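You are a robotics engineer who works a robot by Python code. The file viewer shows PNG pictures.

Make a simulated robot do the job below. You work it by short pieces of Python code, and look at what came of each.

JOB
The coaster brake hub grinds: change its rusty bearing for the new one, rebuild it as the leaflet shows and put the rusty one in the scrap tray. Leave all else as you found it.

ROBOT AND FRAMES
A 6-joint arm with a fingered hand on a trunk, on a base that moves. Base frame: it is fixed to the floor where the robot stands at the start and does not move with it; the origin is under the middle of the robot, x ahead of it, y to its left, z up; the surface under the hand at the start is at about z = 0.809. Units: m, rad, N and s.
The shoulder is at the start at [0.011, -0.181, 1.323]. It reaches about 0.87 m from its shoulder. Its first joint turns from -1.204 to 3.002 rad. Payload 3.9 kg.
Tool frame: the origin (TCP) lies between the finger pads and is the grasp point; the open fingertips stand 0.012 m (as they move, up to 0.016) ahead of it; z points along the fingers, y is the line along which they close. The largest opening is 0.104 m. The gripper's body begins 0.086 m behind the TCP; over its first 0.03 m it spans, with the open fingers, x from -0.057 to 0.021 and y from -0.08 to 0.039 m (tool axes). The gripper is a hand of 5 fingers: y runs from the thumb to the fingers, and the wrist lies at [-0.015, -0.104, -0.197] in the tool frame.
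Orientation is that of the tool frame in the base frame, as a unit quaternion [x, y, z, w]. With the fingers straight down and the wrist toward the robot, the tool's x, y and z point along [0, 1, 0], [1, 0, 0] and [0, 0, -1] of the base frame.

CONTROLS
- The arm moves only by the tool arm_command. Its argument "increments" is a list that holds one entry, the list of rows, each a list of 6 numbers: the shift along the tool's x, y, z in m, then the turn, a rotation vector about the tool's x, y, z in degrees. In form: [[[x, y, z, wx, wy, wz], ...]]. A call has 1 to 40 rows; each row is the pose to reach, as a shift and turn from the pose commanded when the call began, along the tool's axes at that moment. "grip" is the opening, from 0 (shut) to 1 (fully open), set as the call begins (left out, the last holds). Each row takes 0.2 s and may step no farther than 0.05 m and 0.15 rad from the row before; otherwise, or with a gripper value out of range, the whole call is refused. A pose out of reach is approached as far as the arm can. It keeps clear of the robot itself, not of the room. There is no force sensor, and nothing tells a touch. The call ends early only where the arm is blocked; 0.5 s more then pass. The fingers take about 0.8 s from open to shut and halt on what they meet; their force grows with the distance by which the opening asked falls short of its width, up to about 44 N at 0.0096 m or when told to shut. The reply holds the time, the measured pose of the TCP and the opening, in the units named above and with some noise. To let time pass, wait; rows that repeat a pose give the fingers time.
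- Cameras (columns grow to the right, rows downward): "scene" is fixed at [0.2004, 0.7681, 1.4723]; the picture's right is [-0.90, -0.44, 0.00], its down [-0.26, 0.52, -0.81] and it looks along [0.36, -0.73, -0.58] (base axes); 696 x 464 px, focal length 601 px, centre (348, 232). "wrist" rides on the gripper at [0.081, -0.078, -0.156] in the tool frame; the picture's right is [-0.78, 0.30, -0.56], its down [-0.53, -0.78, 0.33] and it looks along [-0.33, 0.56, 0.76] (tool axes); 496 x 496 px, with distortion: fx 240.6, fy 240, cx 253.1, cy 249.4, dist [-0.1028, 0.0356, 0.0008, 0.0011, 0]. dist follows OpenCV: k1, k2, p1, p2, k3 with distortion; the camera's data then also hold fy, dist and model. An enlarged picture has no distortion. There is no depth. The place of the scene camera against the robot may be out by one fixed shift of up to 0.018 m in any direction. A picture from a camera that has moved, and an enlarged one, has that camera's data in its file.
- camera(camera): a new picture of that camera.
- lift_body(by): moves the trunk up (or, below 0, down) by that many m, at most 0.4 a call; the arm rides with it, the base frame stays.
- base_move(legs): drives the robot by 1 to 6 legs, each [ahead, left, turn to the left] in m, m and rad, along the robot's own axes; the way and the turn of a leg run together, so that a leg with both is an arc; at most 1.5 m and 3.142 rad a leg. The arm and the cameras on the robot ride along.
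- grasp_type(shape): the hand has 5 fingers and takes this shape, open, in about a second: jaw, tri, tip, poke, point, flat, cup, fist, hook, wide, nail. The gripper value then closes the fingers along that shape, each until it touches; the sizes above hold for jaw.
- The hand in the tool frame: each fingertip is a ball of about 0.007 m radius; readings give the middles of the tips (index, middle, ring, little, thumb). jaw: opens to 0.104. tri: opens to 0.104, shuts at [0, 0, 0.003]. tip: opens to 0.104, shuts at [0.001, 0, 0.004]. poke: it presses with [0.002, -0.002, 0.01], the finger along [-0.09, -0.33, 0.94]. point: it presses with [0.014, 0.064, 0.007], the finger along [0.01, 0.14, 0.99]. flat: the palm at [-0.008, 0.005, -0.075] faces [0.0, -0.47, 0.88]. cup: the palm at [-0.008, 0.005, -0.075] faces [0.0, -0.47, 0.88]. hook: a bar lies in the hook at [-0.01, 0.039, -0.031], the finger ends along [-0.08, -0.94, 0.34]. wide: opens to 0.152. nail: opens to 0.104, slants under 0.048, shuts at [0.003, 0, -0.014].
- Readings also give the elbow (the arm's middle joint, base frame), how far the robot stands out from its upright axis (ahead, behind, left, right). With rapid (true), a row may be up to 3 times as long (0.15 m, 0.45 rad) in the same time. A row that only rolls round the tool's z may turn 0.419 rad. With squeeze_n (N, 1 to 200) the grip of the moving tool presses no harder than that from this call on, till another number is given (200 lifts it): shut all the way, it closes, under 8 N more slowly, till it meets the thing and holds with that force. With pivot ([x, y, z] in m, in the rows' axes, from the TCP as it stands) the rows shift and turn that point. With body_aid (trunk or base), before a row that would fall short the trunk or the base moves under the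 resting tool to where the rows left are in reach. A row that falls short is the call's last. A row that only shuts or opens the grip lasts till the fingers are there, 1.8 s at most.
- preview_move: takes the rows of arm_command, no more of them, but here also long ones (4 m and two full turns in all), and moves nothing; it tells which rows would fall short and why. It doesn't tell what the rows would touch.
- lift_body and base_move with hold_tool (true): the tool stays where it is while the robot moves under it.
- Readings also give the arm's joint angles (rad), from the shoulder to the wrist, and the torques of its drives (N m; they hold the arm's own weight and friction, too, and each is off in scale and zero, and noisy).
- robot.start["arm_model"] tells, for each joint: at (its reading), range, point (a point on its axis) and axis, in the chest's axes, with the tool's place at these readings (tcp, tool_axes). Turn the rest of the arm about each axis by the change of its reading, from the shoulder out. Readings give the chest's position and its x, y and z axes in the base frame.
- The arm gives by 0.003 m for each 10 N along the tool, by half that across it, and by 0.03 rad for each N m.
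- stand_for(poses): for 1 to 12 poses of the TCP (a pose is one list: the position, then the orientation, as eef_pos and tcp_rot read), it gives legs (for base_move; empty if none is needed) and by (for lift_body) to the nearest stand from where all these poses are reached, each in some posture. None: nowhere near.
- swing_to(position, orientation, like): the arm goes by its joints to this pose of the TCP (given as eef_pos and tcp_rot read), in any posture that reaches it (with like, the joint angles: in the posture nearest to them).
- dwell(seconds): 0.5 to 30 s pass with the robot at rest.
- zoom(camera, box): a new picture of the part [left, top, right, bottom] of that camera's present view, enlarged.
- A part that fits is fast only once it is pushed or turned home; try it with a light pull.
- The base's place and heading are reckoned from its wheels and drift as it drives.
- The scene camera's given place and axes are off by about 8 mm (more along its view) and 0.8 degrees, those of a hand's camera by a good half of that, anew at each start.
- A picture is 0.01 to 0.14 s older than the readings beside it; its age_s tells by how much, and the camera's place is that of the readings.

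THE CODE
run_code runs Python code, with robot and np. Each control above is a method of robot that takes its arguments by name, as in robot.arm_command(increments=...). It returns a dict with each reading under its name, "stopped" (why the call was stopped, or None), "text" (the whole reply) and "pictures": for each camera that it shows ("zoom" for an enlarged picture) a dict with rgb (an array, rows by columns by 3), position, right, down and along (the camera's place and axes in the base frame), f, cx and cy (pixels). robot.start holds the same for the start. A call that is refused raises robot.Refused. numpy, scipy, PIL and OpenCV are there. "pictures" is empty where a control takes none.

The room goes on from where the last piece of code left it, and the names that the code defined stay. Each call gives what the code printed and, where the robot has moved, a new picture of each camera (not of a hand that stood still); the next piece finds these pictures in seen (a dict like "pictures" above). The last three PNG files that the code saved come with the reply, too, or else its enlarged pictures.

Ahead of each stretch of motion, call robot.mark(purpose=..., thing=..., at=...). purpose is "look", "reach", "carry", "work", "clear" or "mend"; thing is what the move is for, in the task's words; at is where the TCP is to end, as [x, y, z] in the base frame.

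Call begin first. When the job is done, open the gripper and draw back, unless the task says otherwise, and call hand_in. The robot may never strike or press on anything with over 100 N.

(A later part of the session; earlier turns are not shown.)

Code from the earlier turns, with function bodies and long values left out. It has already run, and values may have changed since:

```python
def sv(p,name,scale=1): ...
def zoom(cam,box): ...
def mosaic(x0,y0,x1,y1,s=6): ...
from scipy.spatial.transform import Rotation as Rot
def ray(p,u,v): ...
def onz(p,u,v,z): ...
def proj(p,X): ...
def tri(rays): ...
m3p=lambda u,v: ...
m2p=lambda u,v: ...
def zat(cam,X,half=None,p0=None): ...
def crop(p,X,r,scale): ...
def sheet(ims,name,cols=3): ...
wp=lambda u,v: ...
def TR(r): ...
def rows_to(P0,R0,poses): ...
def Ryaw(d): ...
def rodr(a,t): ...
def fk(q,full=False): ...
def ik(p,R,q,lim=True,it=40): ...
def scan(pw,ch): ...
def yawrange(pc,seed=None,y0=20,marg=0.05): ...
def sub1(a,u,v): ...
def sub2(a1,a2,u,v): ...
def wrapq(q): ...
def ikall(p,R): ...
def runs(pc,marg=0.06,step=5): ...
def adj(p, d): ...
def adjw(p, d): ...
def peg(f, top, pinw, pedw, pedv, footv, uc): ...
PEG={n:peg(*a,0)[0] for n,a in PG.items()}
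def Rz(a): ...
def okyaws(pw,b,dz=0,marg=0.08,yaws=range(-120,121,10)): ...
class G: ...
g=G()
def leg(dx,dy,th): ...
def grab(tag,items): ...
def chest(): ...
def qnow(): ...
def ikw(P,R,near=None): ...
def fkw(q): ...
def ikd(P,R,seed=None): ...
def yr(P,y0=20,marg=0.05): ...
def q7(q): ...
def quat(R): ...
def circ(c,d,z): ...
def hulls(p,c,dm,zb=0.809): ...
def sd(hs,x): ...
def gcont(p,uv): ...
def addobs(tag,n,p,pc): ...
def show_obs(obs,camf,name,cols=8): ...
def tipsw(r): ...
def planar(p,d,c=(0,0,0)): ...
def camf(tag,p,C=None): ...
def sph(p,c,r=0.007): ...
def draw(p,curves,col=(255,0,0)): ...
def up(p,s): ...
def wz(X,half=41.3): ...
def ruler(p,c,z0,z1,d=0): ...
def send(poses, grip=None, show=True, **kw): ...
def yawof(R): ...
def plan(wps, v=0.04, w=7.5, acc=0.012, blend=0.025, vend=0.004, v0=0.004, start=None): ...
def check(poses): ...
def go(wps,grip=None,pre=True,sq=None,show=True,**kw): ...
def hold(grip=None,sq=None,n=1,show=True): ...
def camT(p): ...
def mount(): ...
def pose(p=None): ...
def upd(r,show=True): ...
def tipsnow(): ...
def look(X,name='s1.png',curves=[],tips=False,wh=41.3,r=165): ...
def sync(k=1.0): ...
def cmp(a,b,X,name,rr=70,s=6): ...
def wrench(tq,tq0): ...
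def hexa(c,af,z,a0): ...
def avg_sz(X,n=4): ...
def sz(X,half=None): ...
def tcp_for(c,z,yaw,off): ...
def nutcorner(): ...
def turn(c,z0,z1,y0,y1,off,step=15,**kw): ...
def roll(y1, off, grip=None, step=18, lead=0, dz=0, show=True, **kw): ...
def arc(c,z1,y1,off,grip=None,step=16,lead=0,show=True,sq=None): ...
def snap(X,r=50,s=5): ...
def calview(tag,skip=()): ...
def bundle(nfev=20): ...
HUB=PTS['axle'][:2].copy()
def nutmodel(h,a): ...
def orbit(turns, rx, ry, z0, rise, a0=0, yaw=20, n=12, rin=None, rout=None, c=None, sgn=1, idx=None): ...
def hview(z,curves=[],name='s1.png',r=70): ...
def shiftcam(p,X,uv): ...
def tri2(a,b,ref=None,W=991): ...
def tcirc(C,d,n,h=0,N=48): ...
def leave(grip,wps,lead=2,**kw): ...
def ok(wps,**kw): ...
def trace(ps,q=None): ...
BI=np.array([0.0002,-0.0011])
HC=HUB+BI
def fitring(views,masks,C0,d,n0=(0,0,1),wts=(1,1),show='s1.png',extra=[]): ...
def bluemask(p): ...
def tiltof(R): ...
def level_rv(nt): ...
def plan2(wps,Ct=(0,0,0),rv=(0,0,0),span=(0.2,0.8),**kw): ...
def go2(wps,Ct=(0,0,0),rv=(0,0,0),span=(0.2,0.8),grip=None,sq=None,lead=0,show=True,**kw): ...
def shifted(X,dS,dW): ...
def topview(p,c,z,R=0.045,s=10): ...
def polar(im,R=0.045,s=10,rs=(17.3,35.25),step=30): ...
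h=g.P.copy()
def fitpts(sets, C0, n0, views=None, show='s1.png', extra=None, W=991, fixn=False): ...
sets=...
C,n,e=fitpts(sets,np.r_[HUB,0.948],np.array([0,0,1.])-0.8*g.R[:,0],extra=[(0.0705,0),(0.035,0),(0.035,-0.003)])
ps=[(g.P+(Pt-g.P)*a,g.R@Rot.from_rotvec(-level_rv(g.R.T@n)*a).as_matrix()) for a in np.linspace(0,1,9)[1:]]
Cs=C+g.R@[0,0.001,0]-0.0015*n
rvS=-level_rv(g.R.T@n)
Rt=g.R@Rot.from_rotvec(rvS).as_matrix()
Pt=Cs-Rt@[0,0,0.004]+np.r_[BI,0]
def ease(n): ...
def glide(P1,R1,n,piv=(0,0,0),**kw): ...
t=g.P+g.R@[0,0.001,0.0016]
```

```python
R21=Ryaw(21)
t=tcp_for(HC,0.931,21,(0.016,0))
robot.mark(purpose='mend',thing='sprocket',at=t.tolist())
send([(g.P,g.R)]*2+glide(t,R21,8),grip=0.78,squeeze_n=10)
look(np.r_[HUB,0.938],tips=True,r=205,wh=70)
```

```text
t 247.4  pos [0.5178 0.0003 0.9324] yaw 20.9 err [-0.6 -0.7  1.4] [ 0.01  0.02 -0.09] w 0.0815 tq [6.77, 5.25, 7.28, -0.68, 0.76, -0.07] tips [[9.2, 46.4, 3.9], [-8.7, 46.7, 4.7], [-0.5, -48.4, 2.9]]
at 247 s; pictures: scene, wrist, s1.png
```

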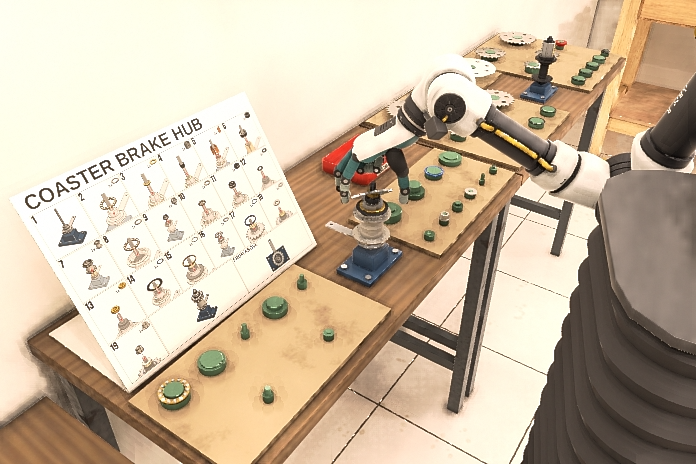

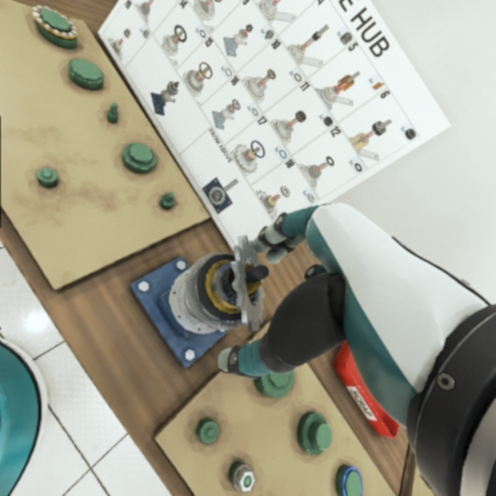

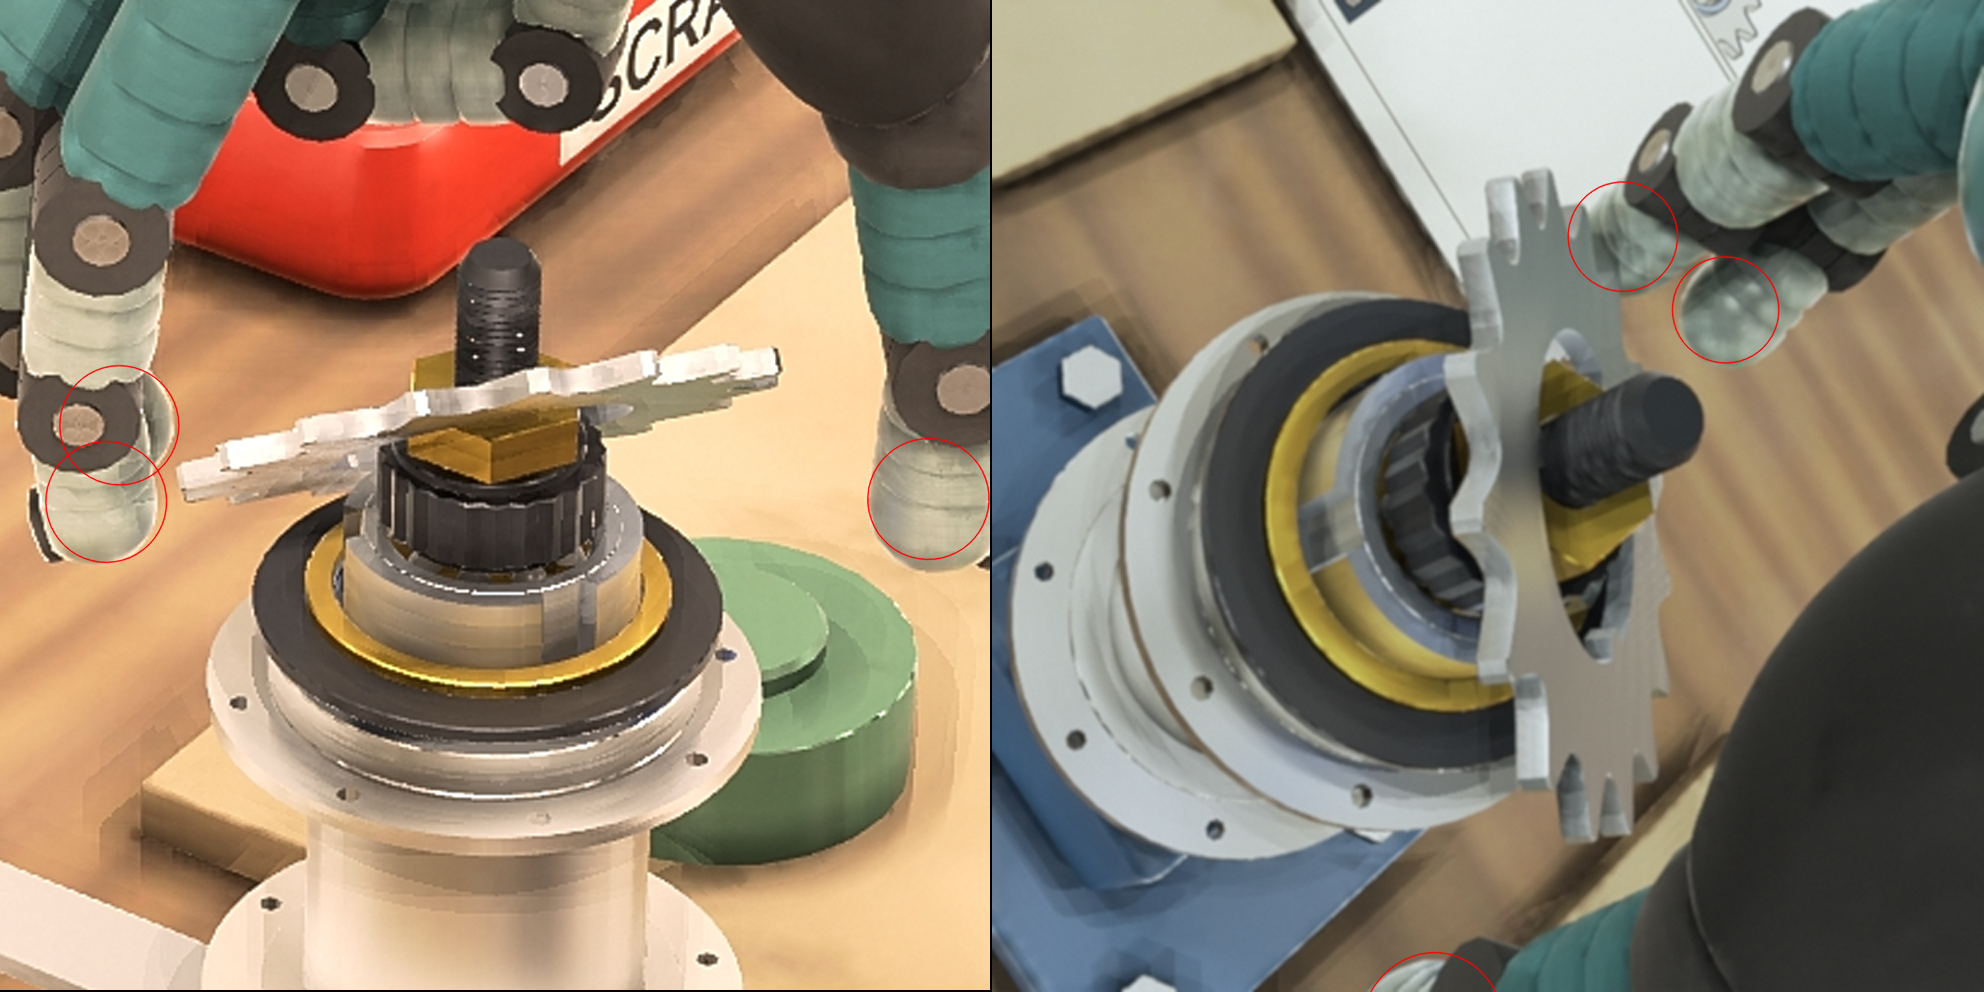

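```python
t=tcp_for(HC,0.9235,-20,(0.001,0))
ps=glide(t,Ryaw(-20),8);print(check(ps))
send(ps,grip=0.74)
look(np.r_[HUB,0.936],tips=True,r=205,wh=70)
```

```text
row 7, 8 (row 7: the arm would meet the robot's body; short by 0.002 m and 0.07 rad; the last pose is in reach with the trunk moved by -0.05 m; with body_aid the robot looks for a place from which the rows are in reach)
t 249.3  pos [0.513  0.0127 0.9236] yaw -12.5 err [ 0.6 -2.2  0.1] [ 0.34 -0.1   7.52] w 0.0754 tq [6.96, -0.18, 6.97, -0.98, 0.9, -0.14] tips [[9.0, 45.3, 3.6], [-9.3, 44.7, 4.2], [0.1, -47.5, 3.3]]
at 249 s; pictures: scene, wrist, s1.png
```

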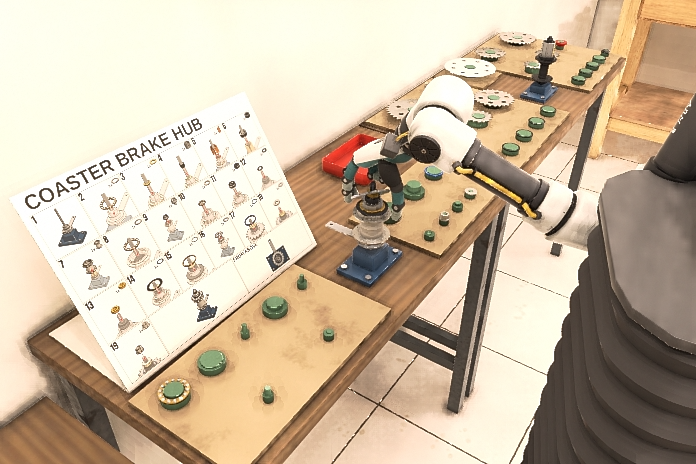

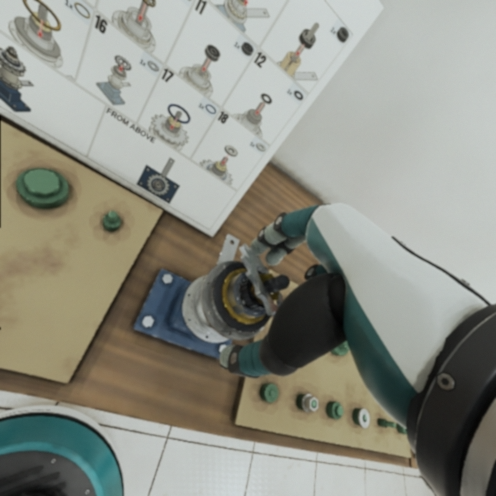

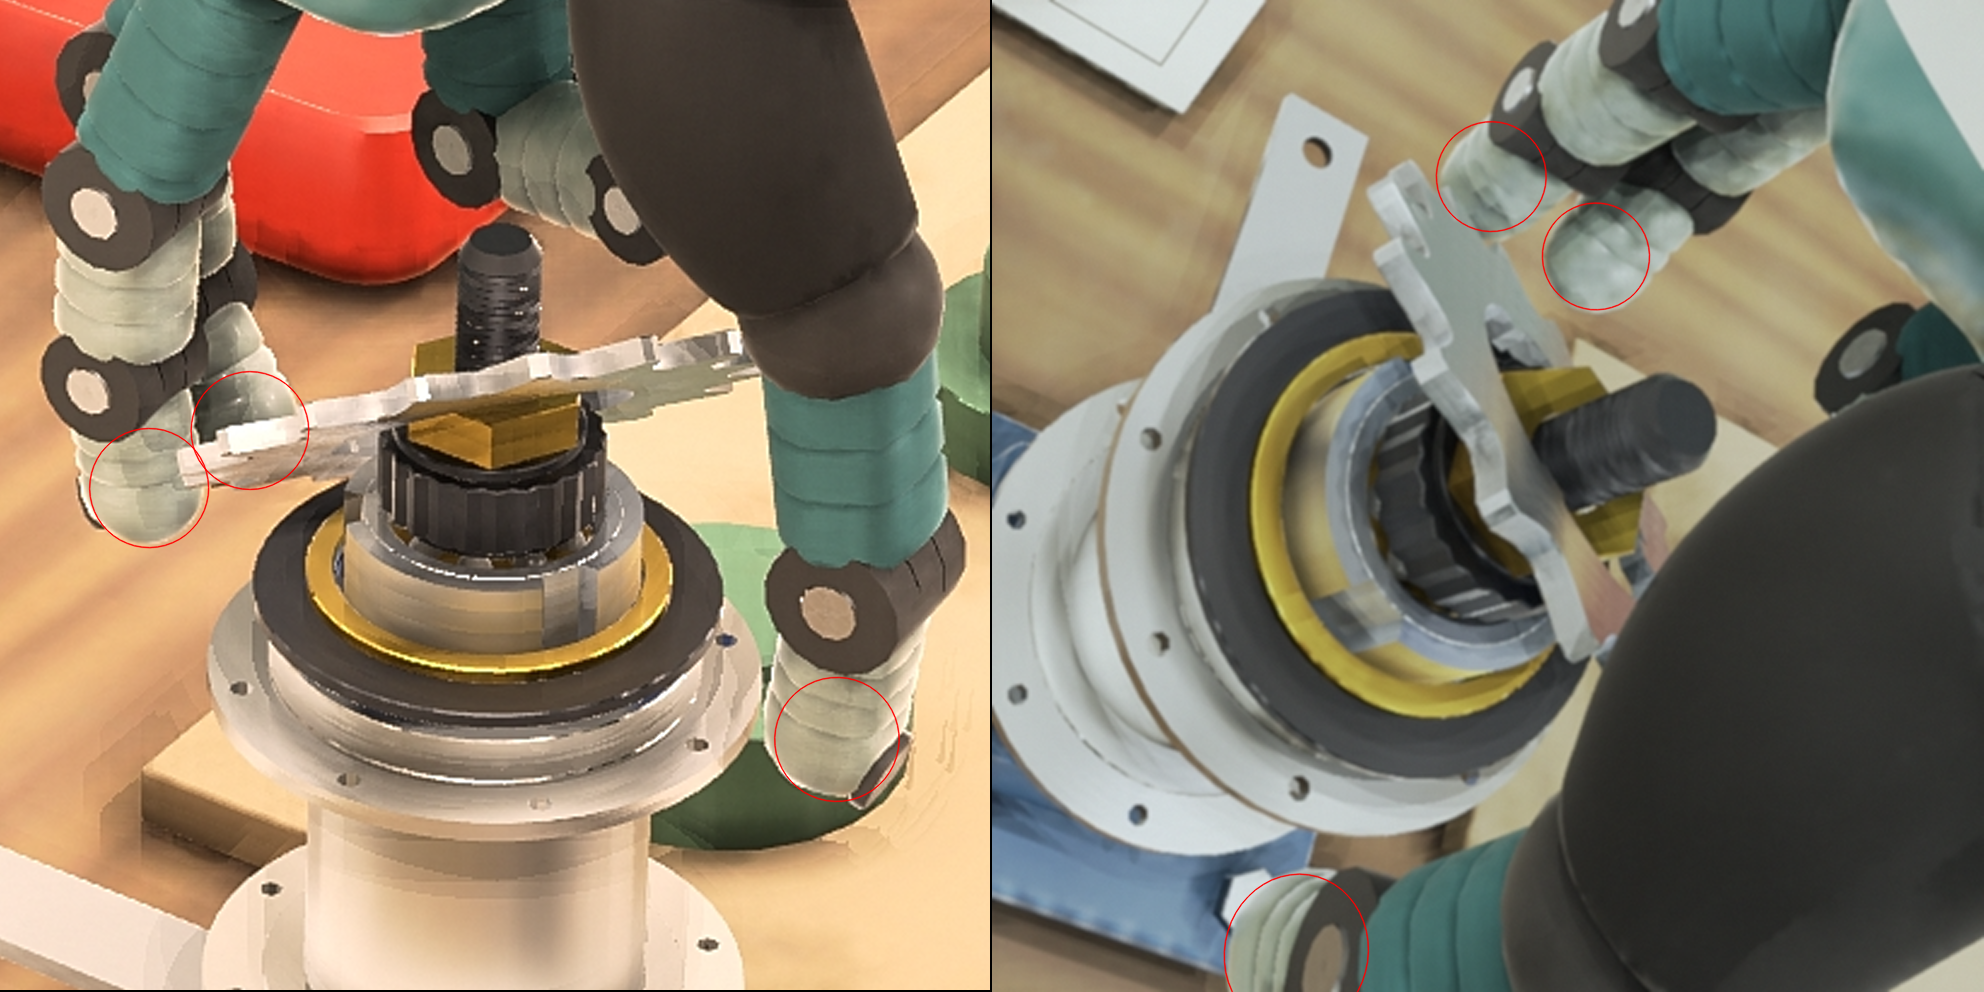

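```python
print(g.r['text'])
r=robot.preview_move(increments=[[[0,0,0,0,0,0]]]);print(r['text'])
print([(p[0].round(4),round(yawof(p[1]),1)) for p in ps[-3:]])
```

```text
time_s: 249.3
eef_pos: [0.5147, 0.0117, 0.9232]
tcp_rot: [0.781, 0.625, 0.003, -0.002]
gripper_width: 0.0754
shape: tri
fingertips: [[0.009, 0.0453, 0.0036], [-0.0093, 0.0447, 0.0042], [-0.0252, -0.0068, -0.0561], [-0.0359, -0.0084, -0.0623], [0.0001, -0.0475, 0.0033]]
joint angles: [0.117, -0.075, 0.0, 1.929, -0.323, -1.436, 0.363]
joint torques: [6.96, -0.18, -0.28, 6.97, -0.98, 0.9, -0.14]
elbow: [0.125, 0.0268, 1.0014]
out of reach, approached as far as the arm can: row 7 (row 7: the arm would meet the robot's body; short by 0.003 m and 0.07 rad)
joints allow a turn about the tool's z of: [0.349, -2.094]
trunk travel left (down, up): [-0.425, 0.032]
robot x, y, heading: [0.0148, 0.1616, 0.215]
stands out: [0.521, 0.314, 0.284, 0.32]
chest position: [-0.0115, 0.153, 1.3226]
chest axes: [[0.977, 0.2131, -0.0038], [-0.2131, 0.977, 0.0021], [0.0041, -0.0013, 1.0]]
every row is in reach
fingertips at the last pose, as now bent (base frame): [[0.562, 0.011, 0.921], [0.557, -0.006, 0.921], [0.503, -0.011, 0.98], [0.499, -0.021, 0.987], [0.469, 0.023, 0.922]]
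[(array([0.5135, 0.0123, 0.9249]), np.float64(-12.3)), (array([0.5128, 0.0139, 0.924 ]), np.float64(-17.0)), (array([0.5124, 0.0149, 0.9235]), np.float64(-20.0))]
at 249 s; pictures: scene, wrist
```

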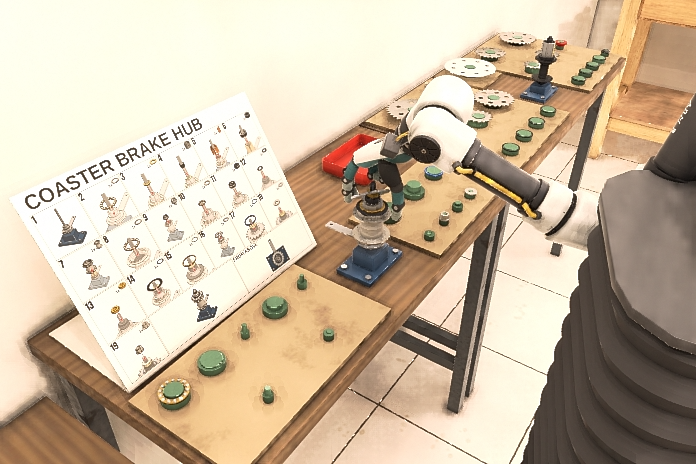

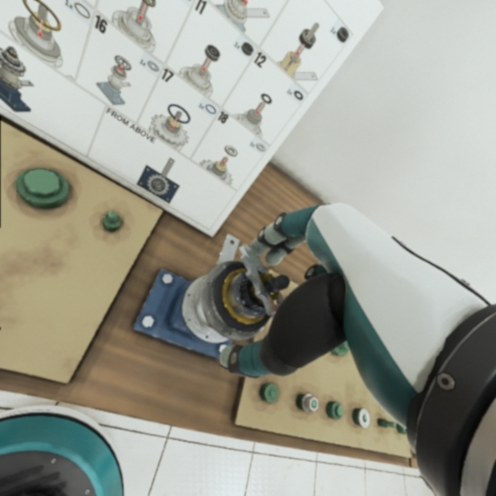

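```python
import re,ast
def ptips(row):
    t=robot.preview_move(increments=[[list(map(float,row))]])['text']
    m=re.search(r'base frame\): (\[\[.*\]\])',t);return np.array(ast.literal_eval(m.group(1)))
def cmdpose():
    T0=ptips([0,0,0,0,0,0])
    cols=[(ptips(np.r_[e*0.9,0,0,0])-ptips(np.r_[-e*0.9,0,0,0])).mean(0)/1.8 for e in np.eye(3)]
    U,_,Vt=np.linalg.svd(np.array(cols).T);R=U@Vt
    Ts=[T0]+[ptips(np.r_[0,0,0,e*180]) for e in np.eye(3)]
    return np.mean([T.mean(0) for T in Ts],0),R,T0
Pc,Rc,T0=cmdpose()
print(Pc,yawof(Rc),np.degrees(tiltof(Rc)),'tips',((T0-Pc)@Rc*1e3).round(1))
```

```text
[0.5149 0.0123 0.925 ] -12.59855175160342 [ 0.0031 -0.0007 -0.    ] tips [[  9.   46.2   4. ]
 [ -8.7  45.1   4. ]
 [-25.3  -6.5 -55. ]
 [-36.   -8.3 -62. ]
 [  0.4 -47.1   3. ]]
at 249 s; pictures: scene, wrist
```

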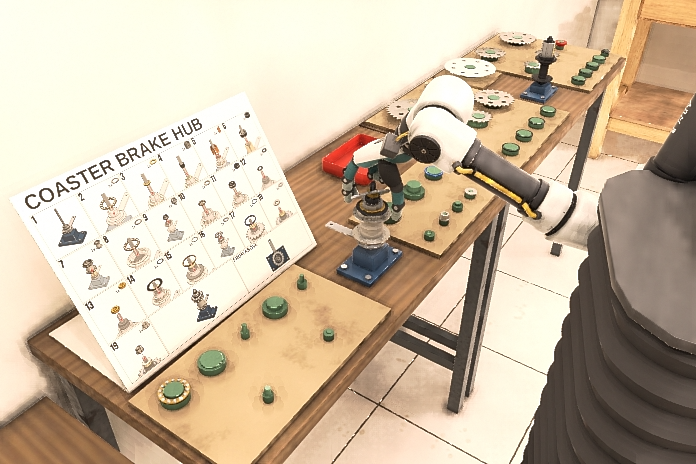

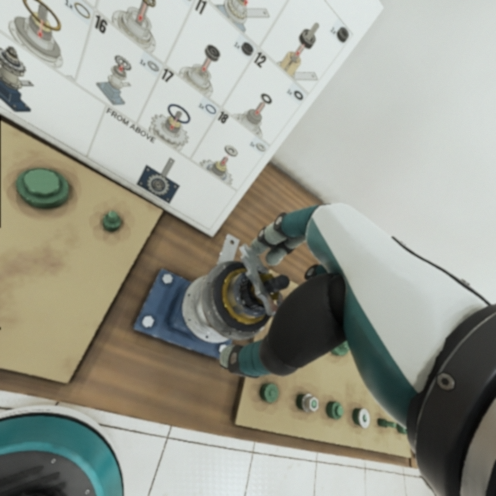

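```python
g.P,g.R=Pc.copy(),Ryaw(yawof(Rc))
_send=send
def send(poses,grip=None,show=True,**kw):
    if any(np.linalg.norm(p[0]-g.P)>1e-9 or np.abs(p[1]-g.R).max()>1e-9 for p in poses) and not kw.get('body_aid'):
        c=check(poses)
        if c and 'row' in str(c)[:6]:print('PREVIEW',c);raise RuntimeError('short')
    r=_send(poses,grip,show,**kw)
    if 'out of reach' in r['text'] or r['stopped']:
        print('SHORT',[l for l in r['text'].split('\n') if 'reach' in l or 'block' in l]);g.P,g.R,_=cmdpose()
    return r
Y=-11;R=Ryaw(Y)
t=tcp_for(HC,0.9235,Y,(0.009,0))
send(glide(t,R,3),grip=0.66,show=False)
hold(0.55,6)
look(np.r_[HUB,0.936],r=205,wh=70,name='s1.png')
send(glide(tcp_for(HC,0.930,Y,(0.009,0)),R,3),show=False)
send(glide(tcp_for(HC,0.941,Y,(0.006,0)),R,5),grip=0.51)
look(np.r_[HUB,0.936],r=205,wh=70,name='s2.png')
```

```text
t 251.8  pos [0.5116 0.0083 0.924 ] yaw -10.9 err [0.6 1.2 0.5] [ 0.22 -0.19  0.14] w 0.0571 tq [6.26, 0.04, 7.3, -0.9, 1.0, -0.07] tips [[9.1, 35.4, 5.0], [-8.7, 34.7, 4.4], [-0.1, -37.1, 2.8]]
t 254.5  pos [0.5117 0.0097 0.9416] yaw -10.8 err [ 0.1 -0.2  0.6] [ 0.25 -0.16  0.23] w 0.0523 tq [6.9, -0.01, 7.02, -0.88, 0.93, -0.1] tips [[8.6, 34.9, 3.9], [-8.7, 30.5, 3.8], [0.3, -34.9, 3.3]]
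at 254 s; pictures: scene, wrist, s1.png, s2.png
```

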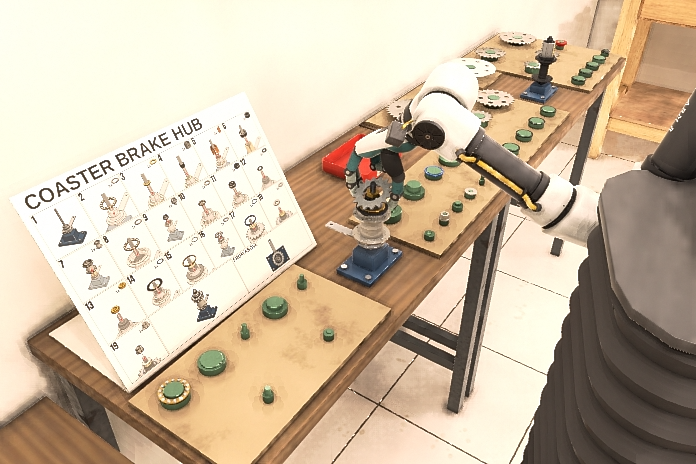

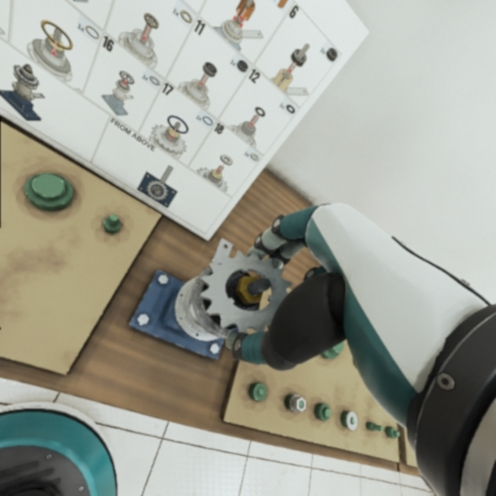

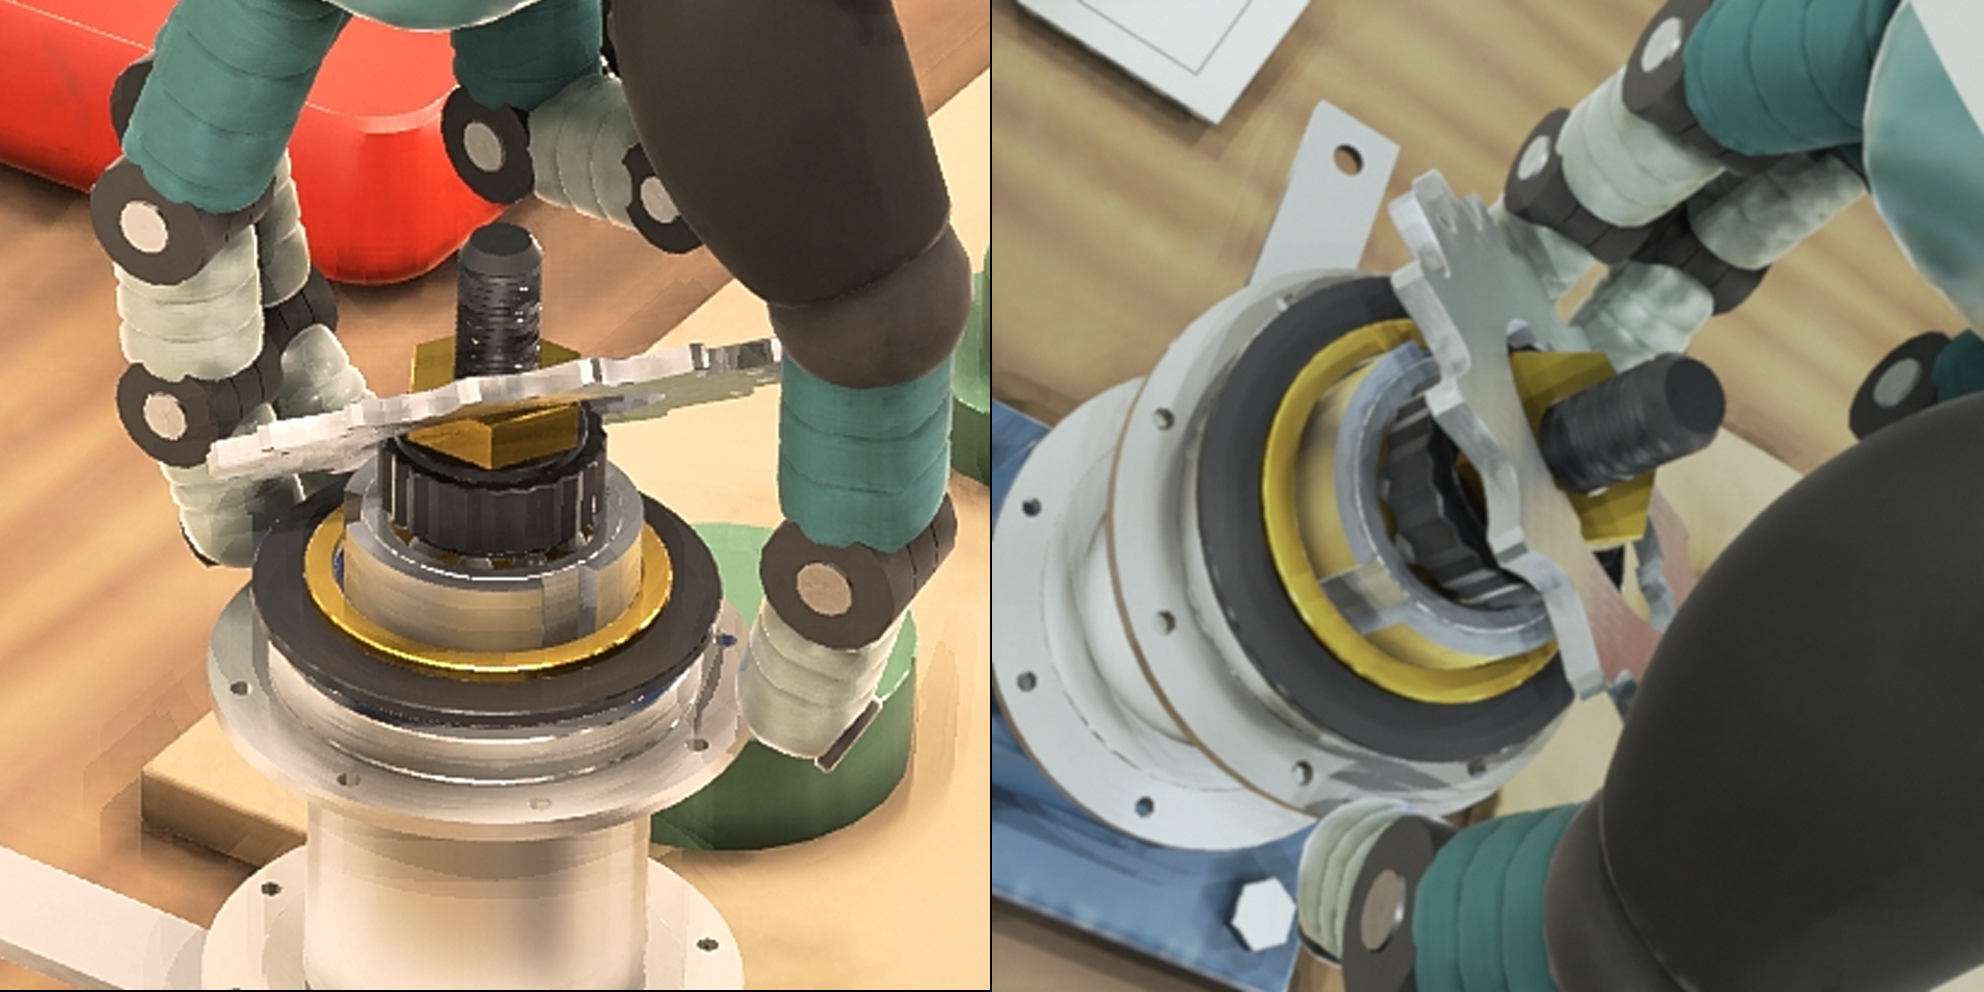

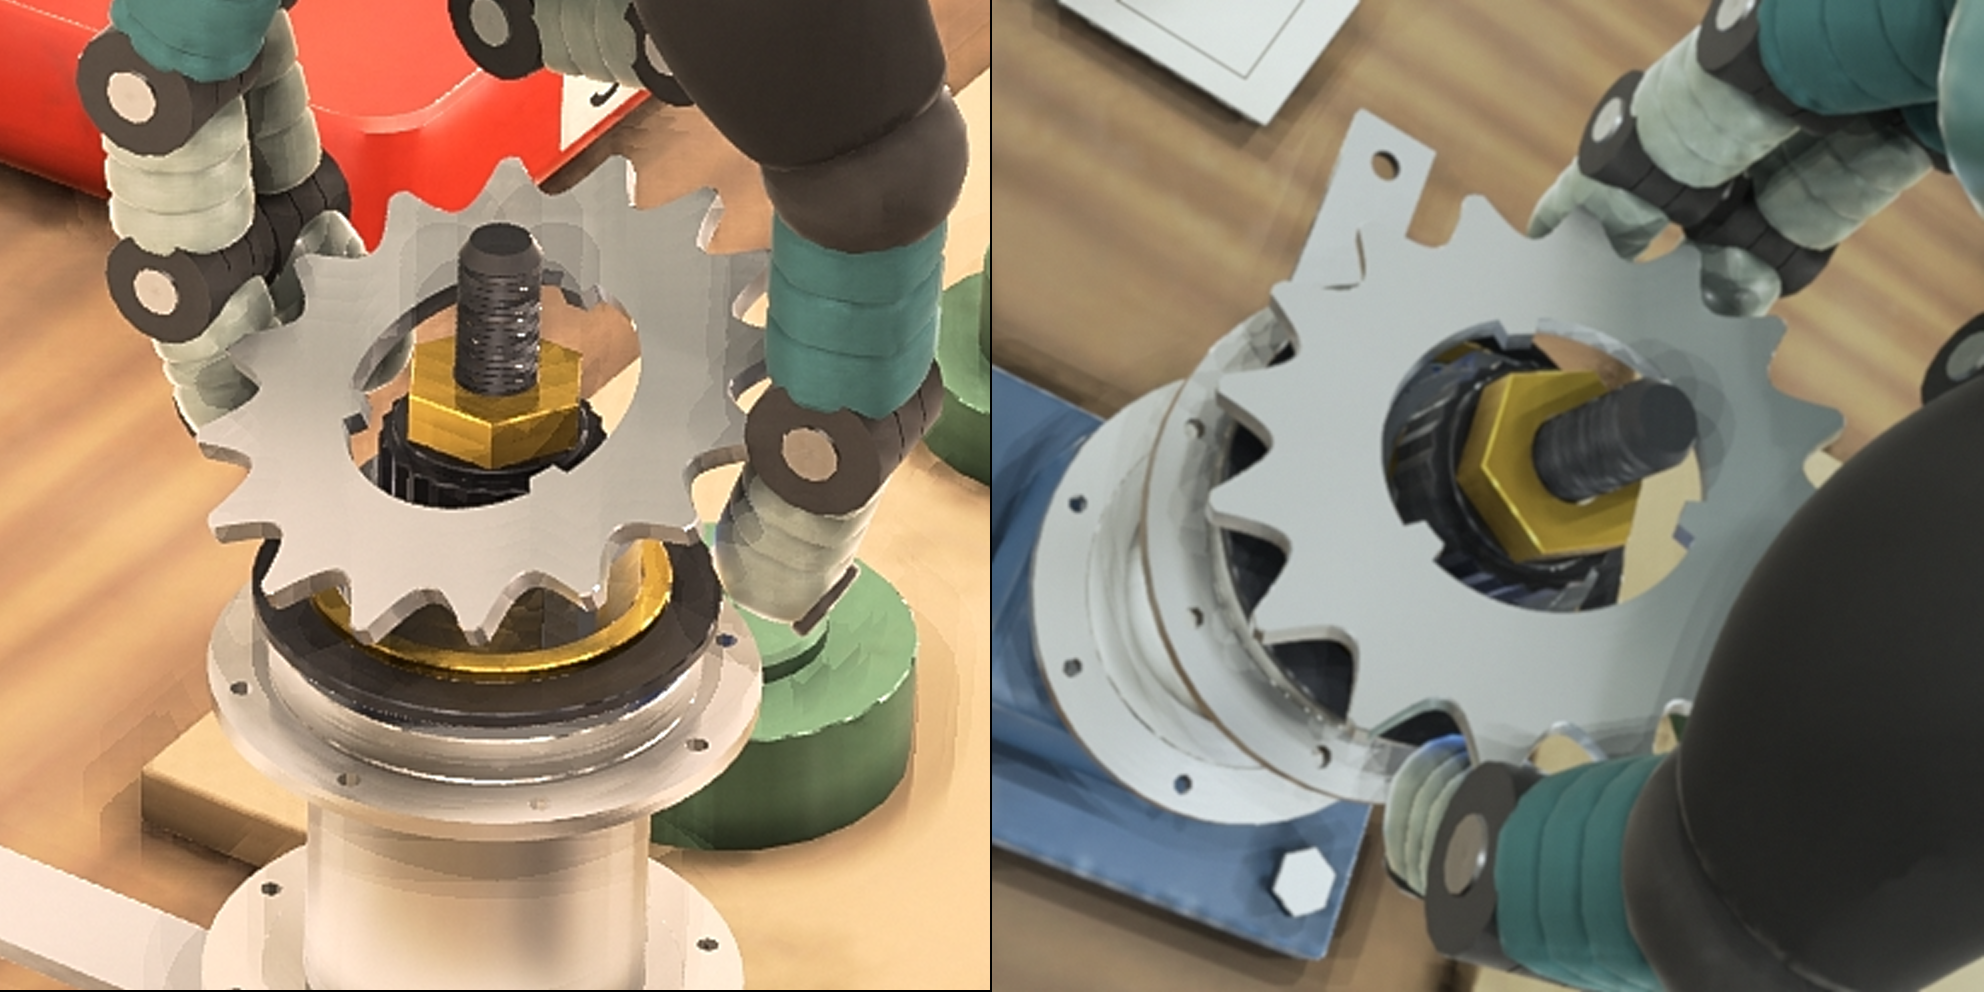

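```python
send(glide(tcp_for(HC,0.9285,Y,(0.004,0)),R,5),show=False)
send([(g.P,g.R)]+glide(tcp_for(HC,0.9285,Y,(0.0,0)),R,2),grip=0.68)
look(np.r_[HUB,0.936],r=205,wh=70,name='s1.png')
ph=camf('S',g.la);sheet([polar(topview(ph,HUB,0.937)),polar(topview(camf('w',g.lb),HUB,0.937))],'s2.png')
```

```text
t 257.6  pos [0.5128 0.0157 0.9297] yaw -10.9 err [ 0.1 -0.2  1.2] [ 0.19 -0.13  0.13] w 0.0703 tq [6.55, 0.52, 7.58, -0.81, 0.99, -0.04] tips [[9.1, 42.3, 4.5], [-8.5, 42.1, 3.6], [-0.2, -43.7, 2.0]]
at 258 s; pictures: scene, wrist, s1.png, s2.png
```

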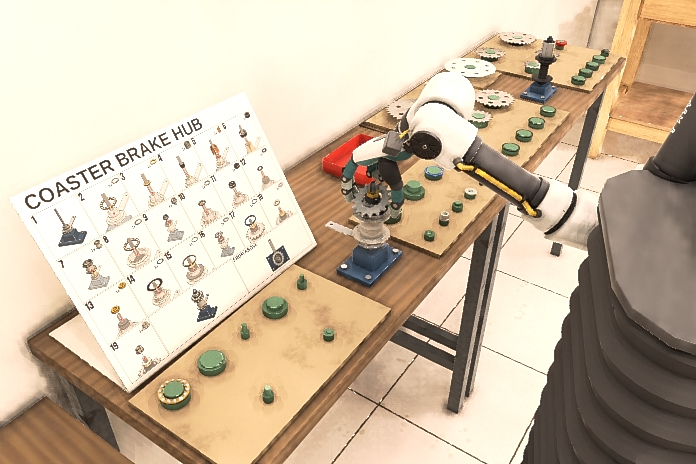

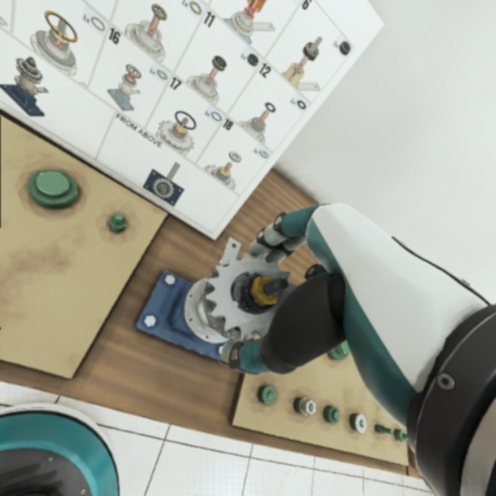

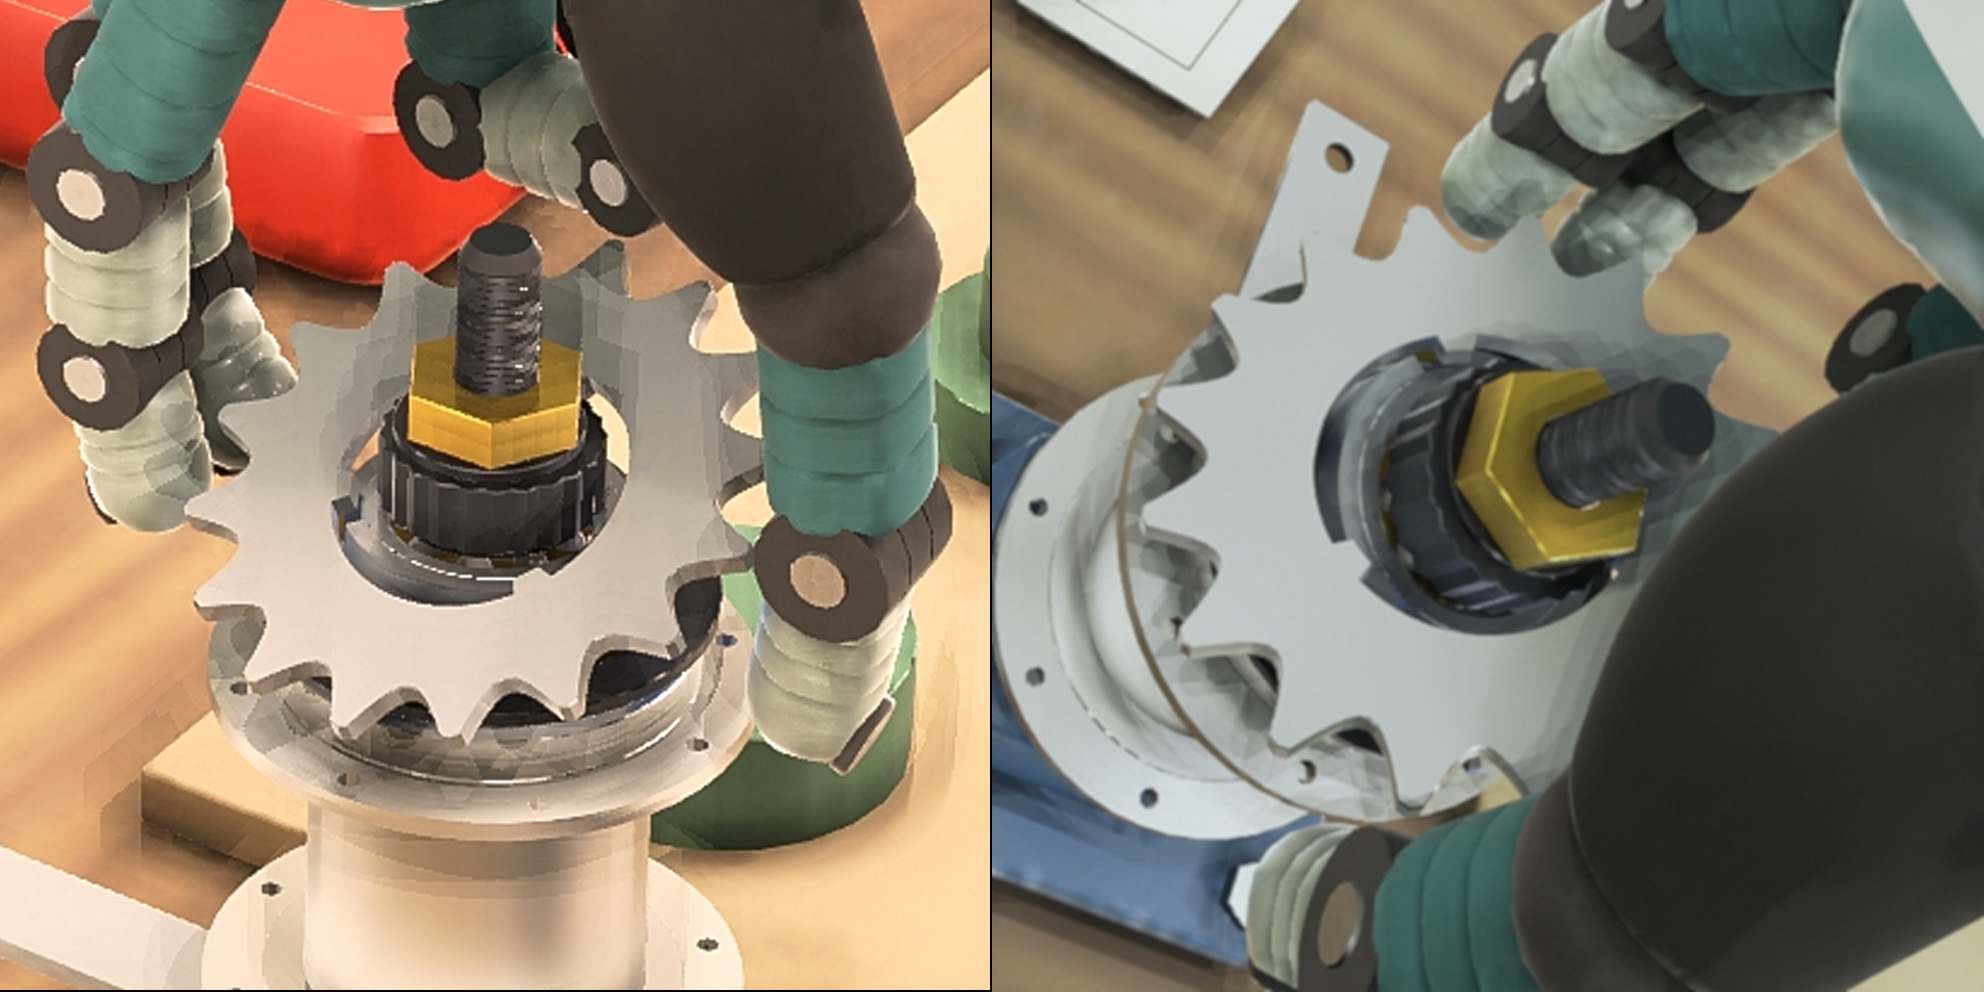

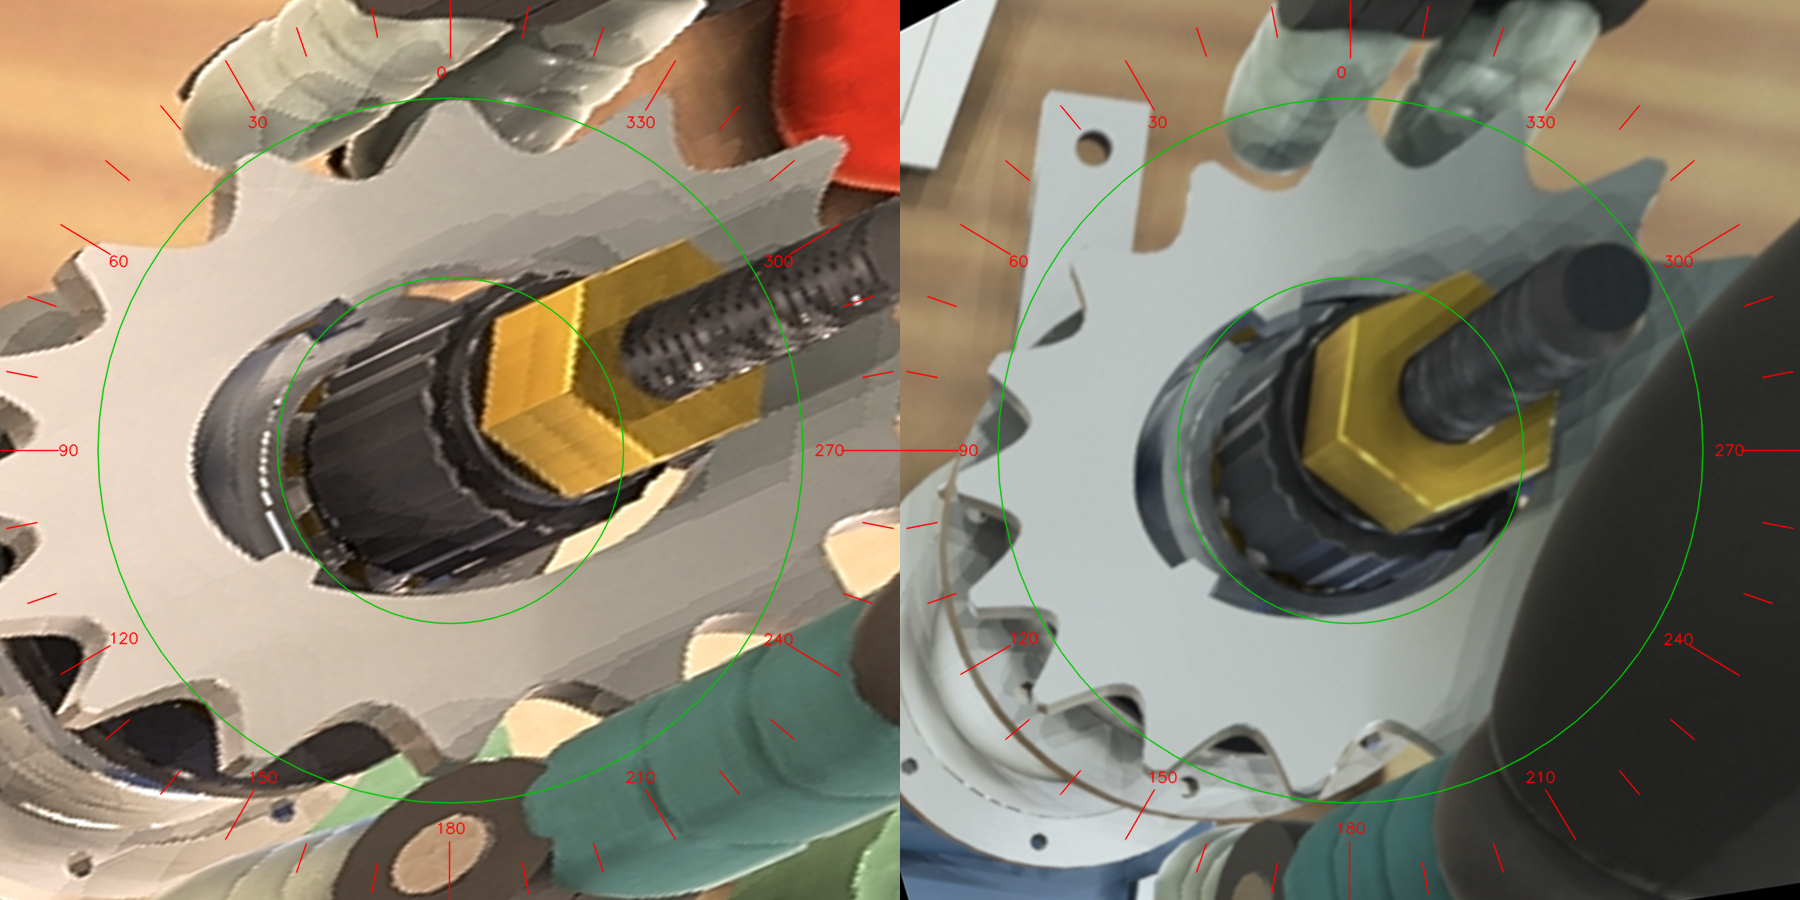

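```python
sets=[(0,0.0705,0,[(400,262),(297,322),(218,408),(186,508),(197,600),(250,681),(340,724),(452,731),(572,707),(678,643),(612,240),(712,284)]),
      (1,0.0705,0,[(1418,206),(1306,232),(1215,298),(1150,398),(1147,522),(1192,645),(1283,745),(1420,803),(1728,338)])]
C,n,e=fitpts(sets,np.r_[HUB,0.938],np.array([0,0,1.])+0.35*g.R[:,0],extra=[(0.0705,0),(0.035,0)],show='s2.png')
print(C,n,e,'rel hub, tool axes',g.R.T@(C-np.r_[HUB,0.935])*1e3,g.R.T@n)
```

```text
[0.5124 0.0205 0.9401] [0.126  0.419  0.8992] 0.3615391781550787 rel hub, tool axes [ 3.4877 -0.7681 -5.075 ] [ 0.4353  0.0437 -0.8992]
at 258 s; pictures: s2.png
```

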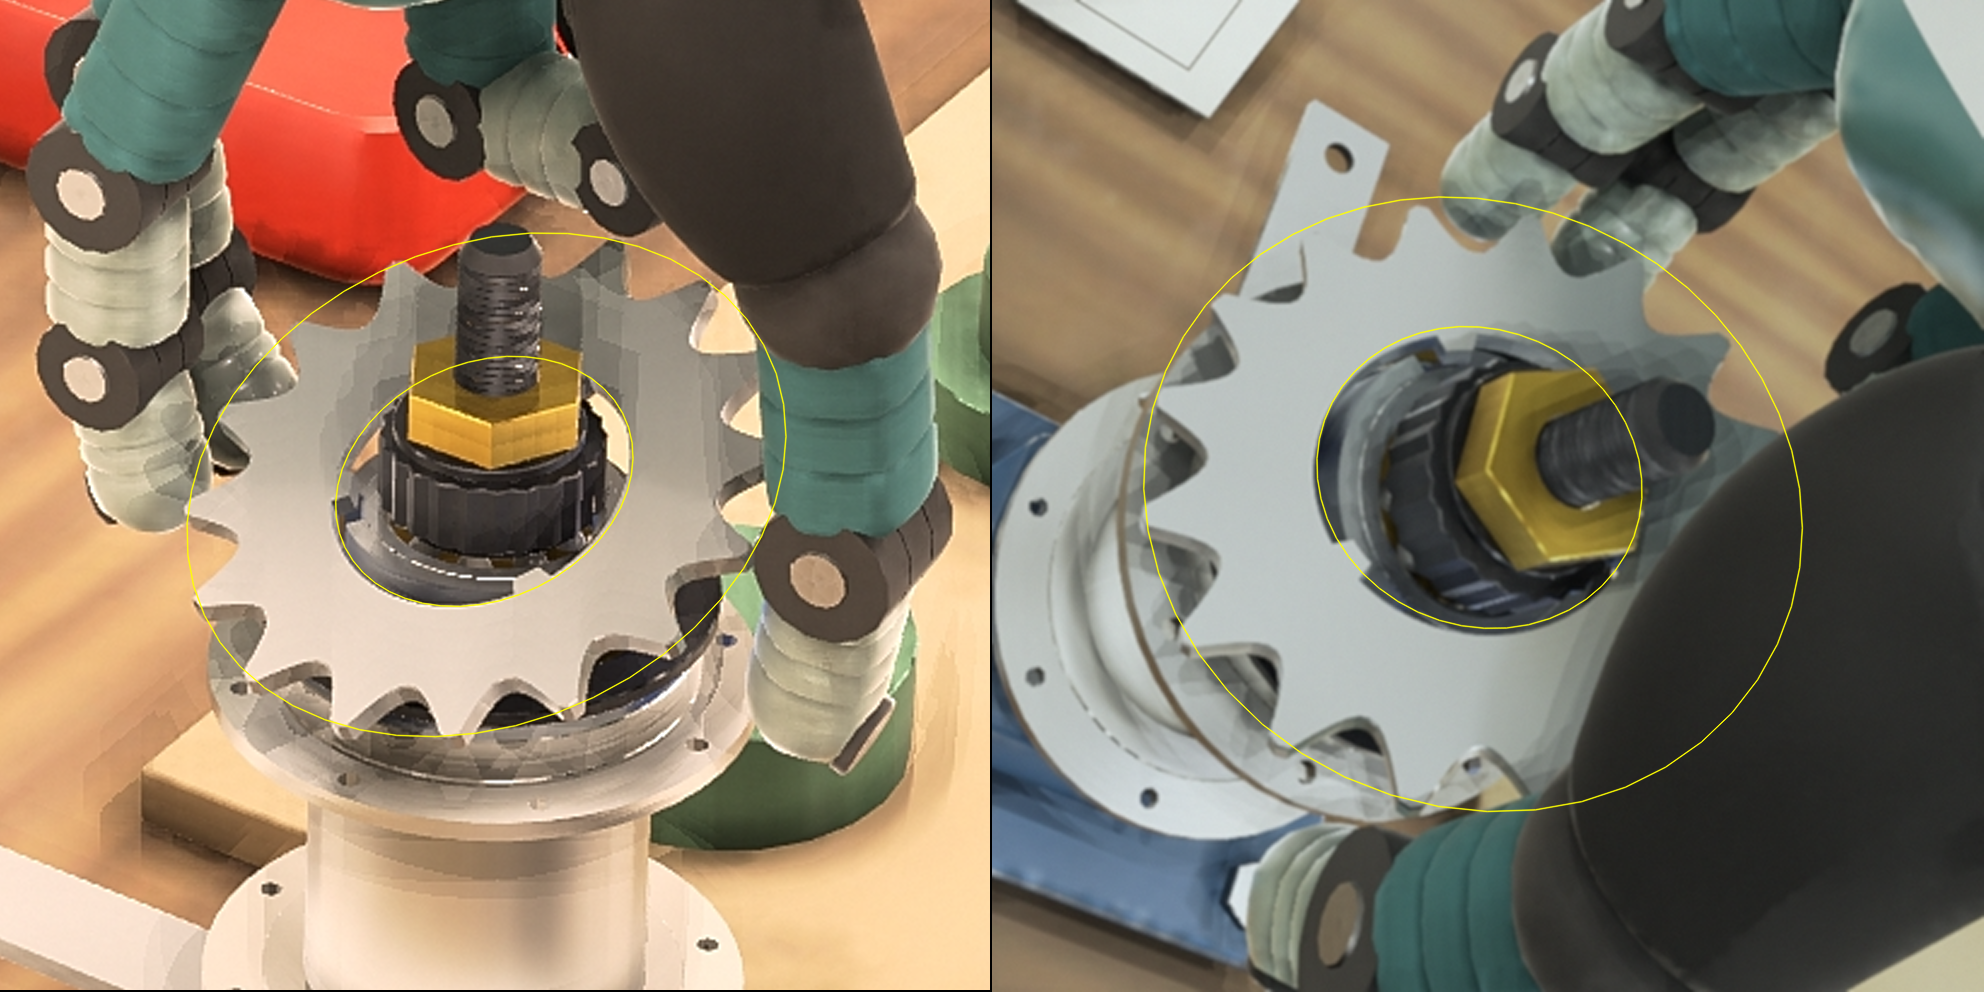

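```python
send(glide(tcp_for(HC,0.9265,Y,(-0.0035,0.0006)),R,2),show=False)
hold(0.535,6)
robot.mark(purpose='carry',thing='sprocket',at=[float(PEG['R1'][0]),float(PEG['R1'][1]),0.823])
h=g.P.copy()
go([(h[0],h[1],0.952,Y,0.003)],v0=0.0015,vend=0.002)
look(np.r_[HUB,0.952],r=205,wh=70,name='s1.png')
```

```text
PREVIEW row 2 (row 2: the arm would meet the robot's body; short by 0.004 m and 0.0 rad; the last pose is in reach with the trunk moved by -0.05 m; with body_aid the robot looks for a place from which the rows are in reach)
Traceback (most recent call last):
  File "code134", line 1, in <module>
    send(glide(tcp_for(HC,0.9265,Y,(-0.0035,0.0006)),R,2),show=False)
    ~~~~^^^^^^^^^^^^^^^^^^^^^^^^^^^^^^^^^^^^^^^^^^^^^^^^^^^^^^^^^^^^^
  File "code131", line 6, in send
    if c and 'row' in str(c)[:6]:print('PREVIEW',c);raise RuntimeError('short')
                                                    ^^^^^^^^^^^^^^^^^^^^^^^^^^^
RuntimeError: short
at 258 s; pictures: scene, wrist
```

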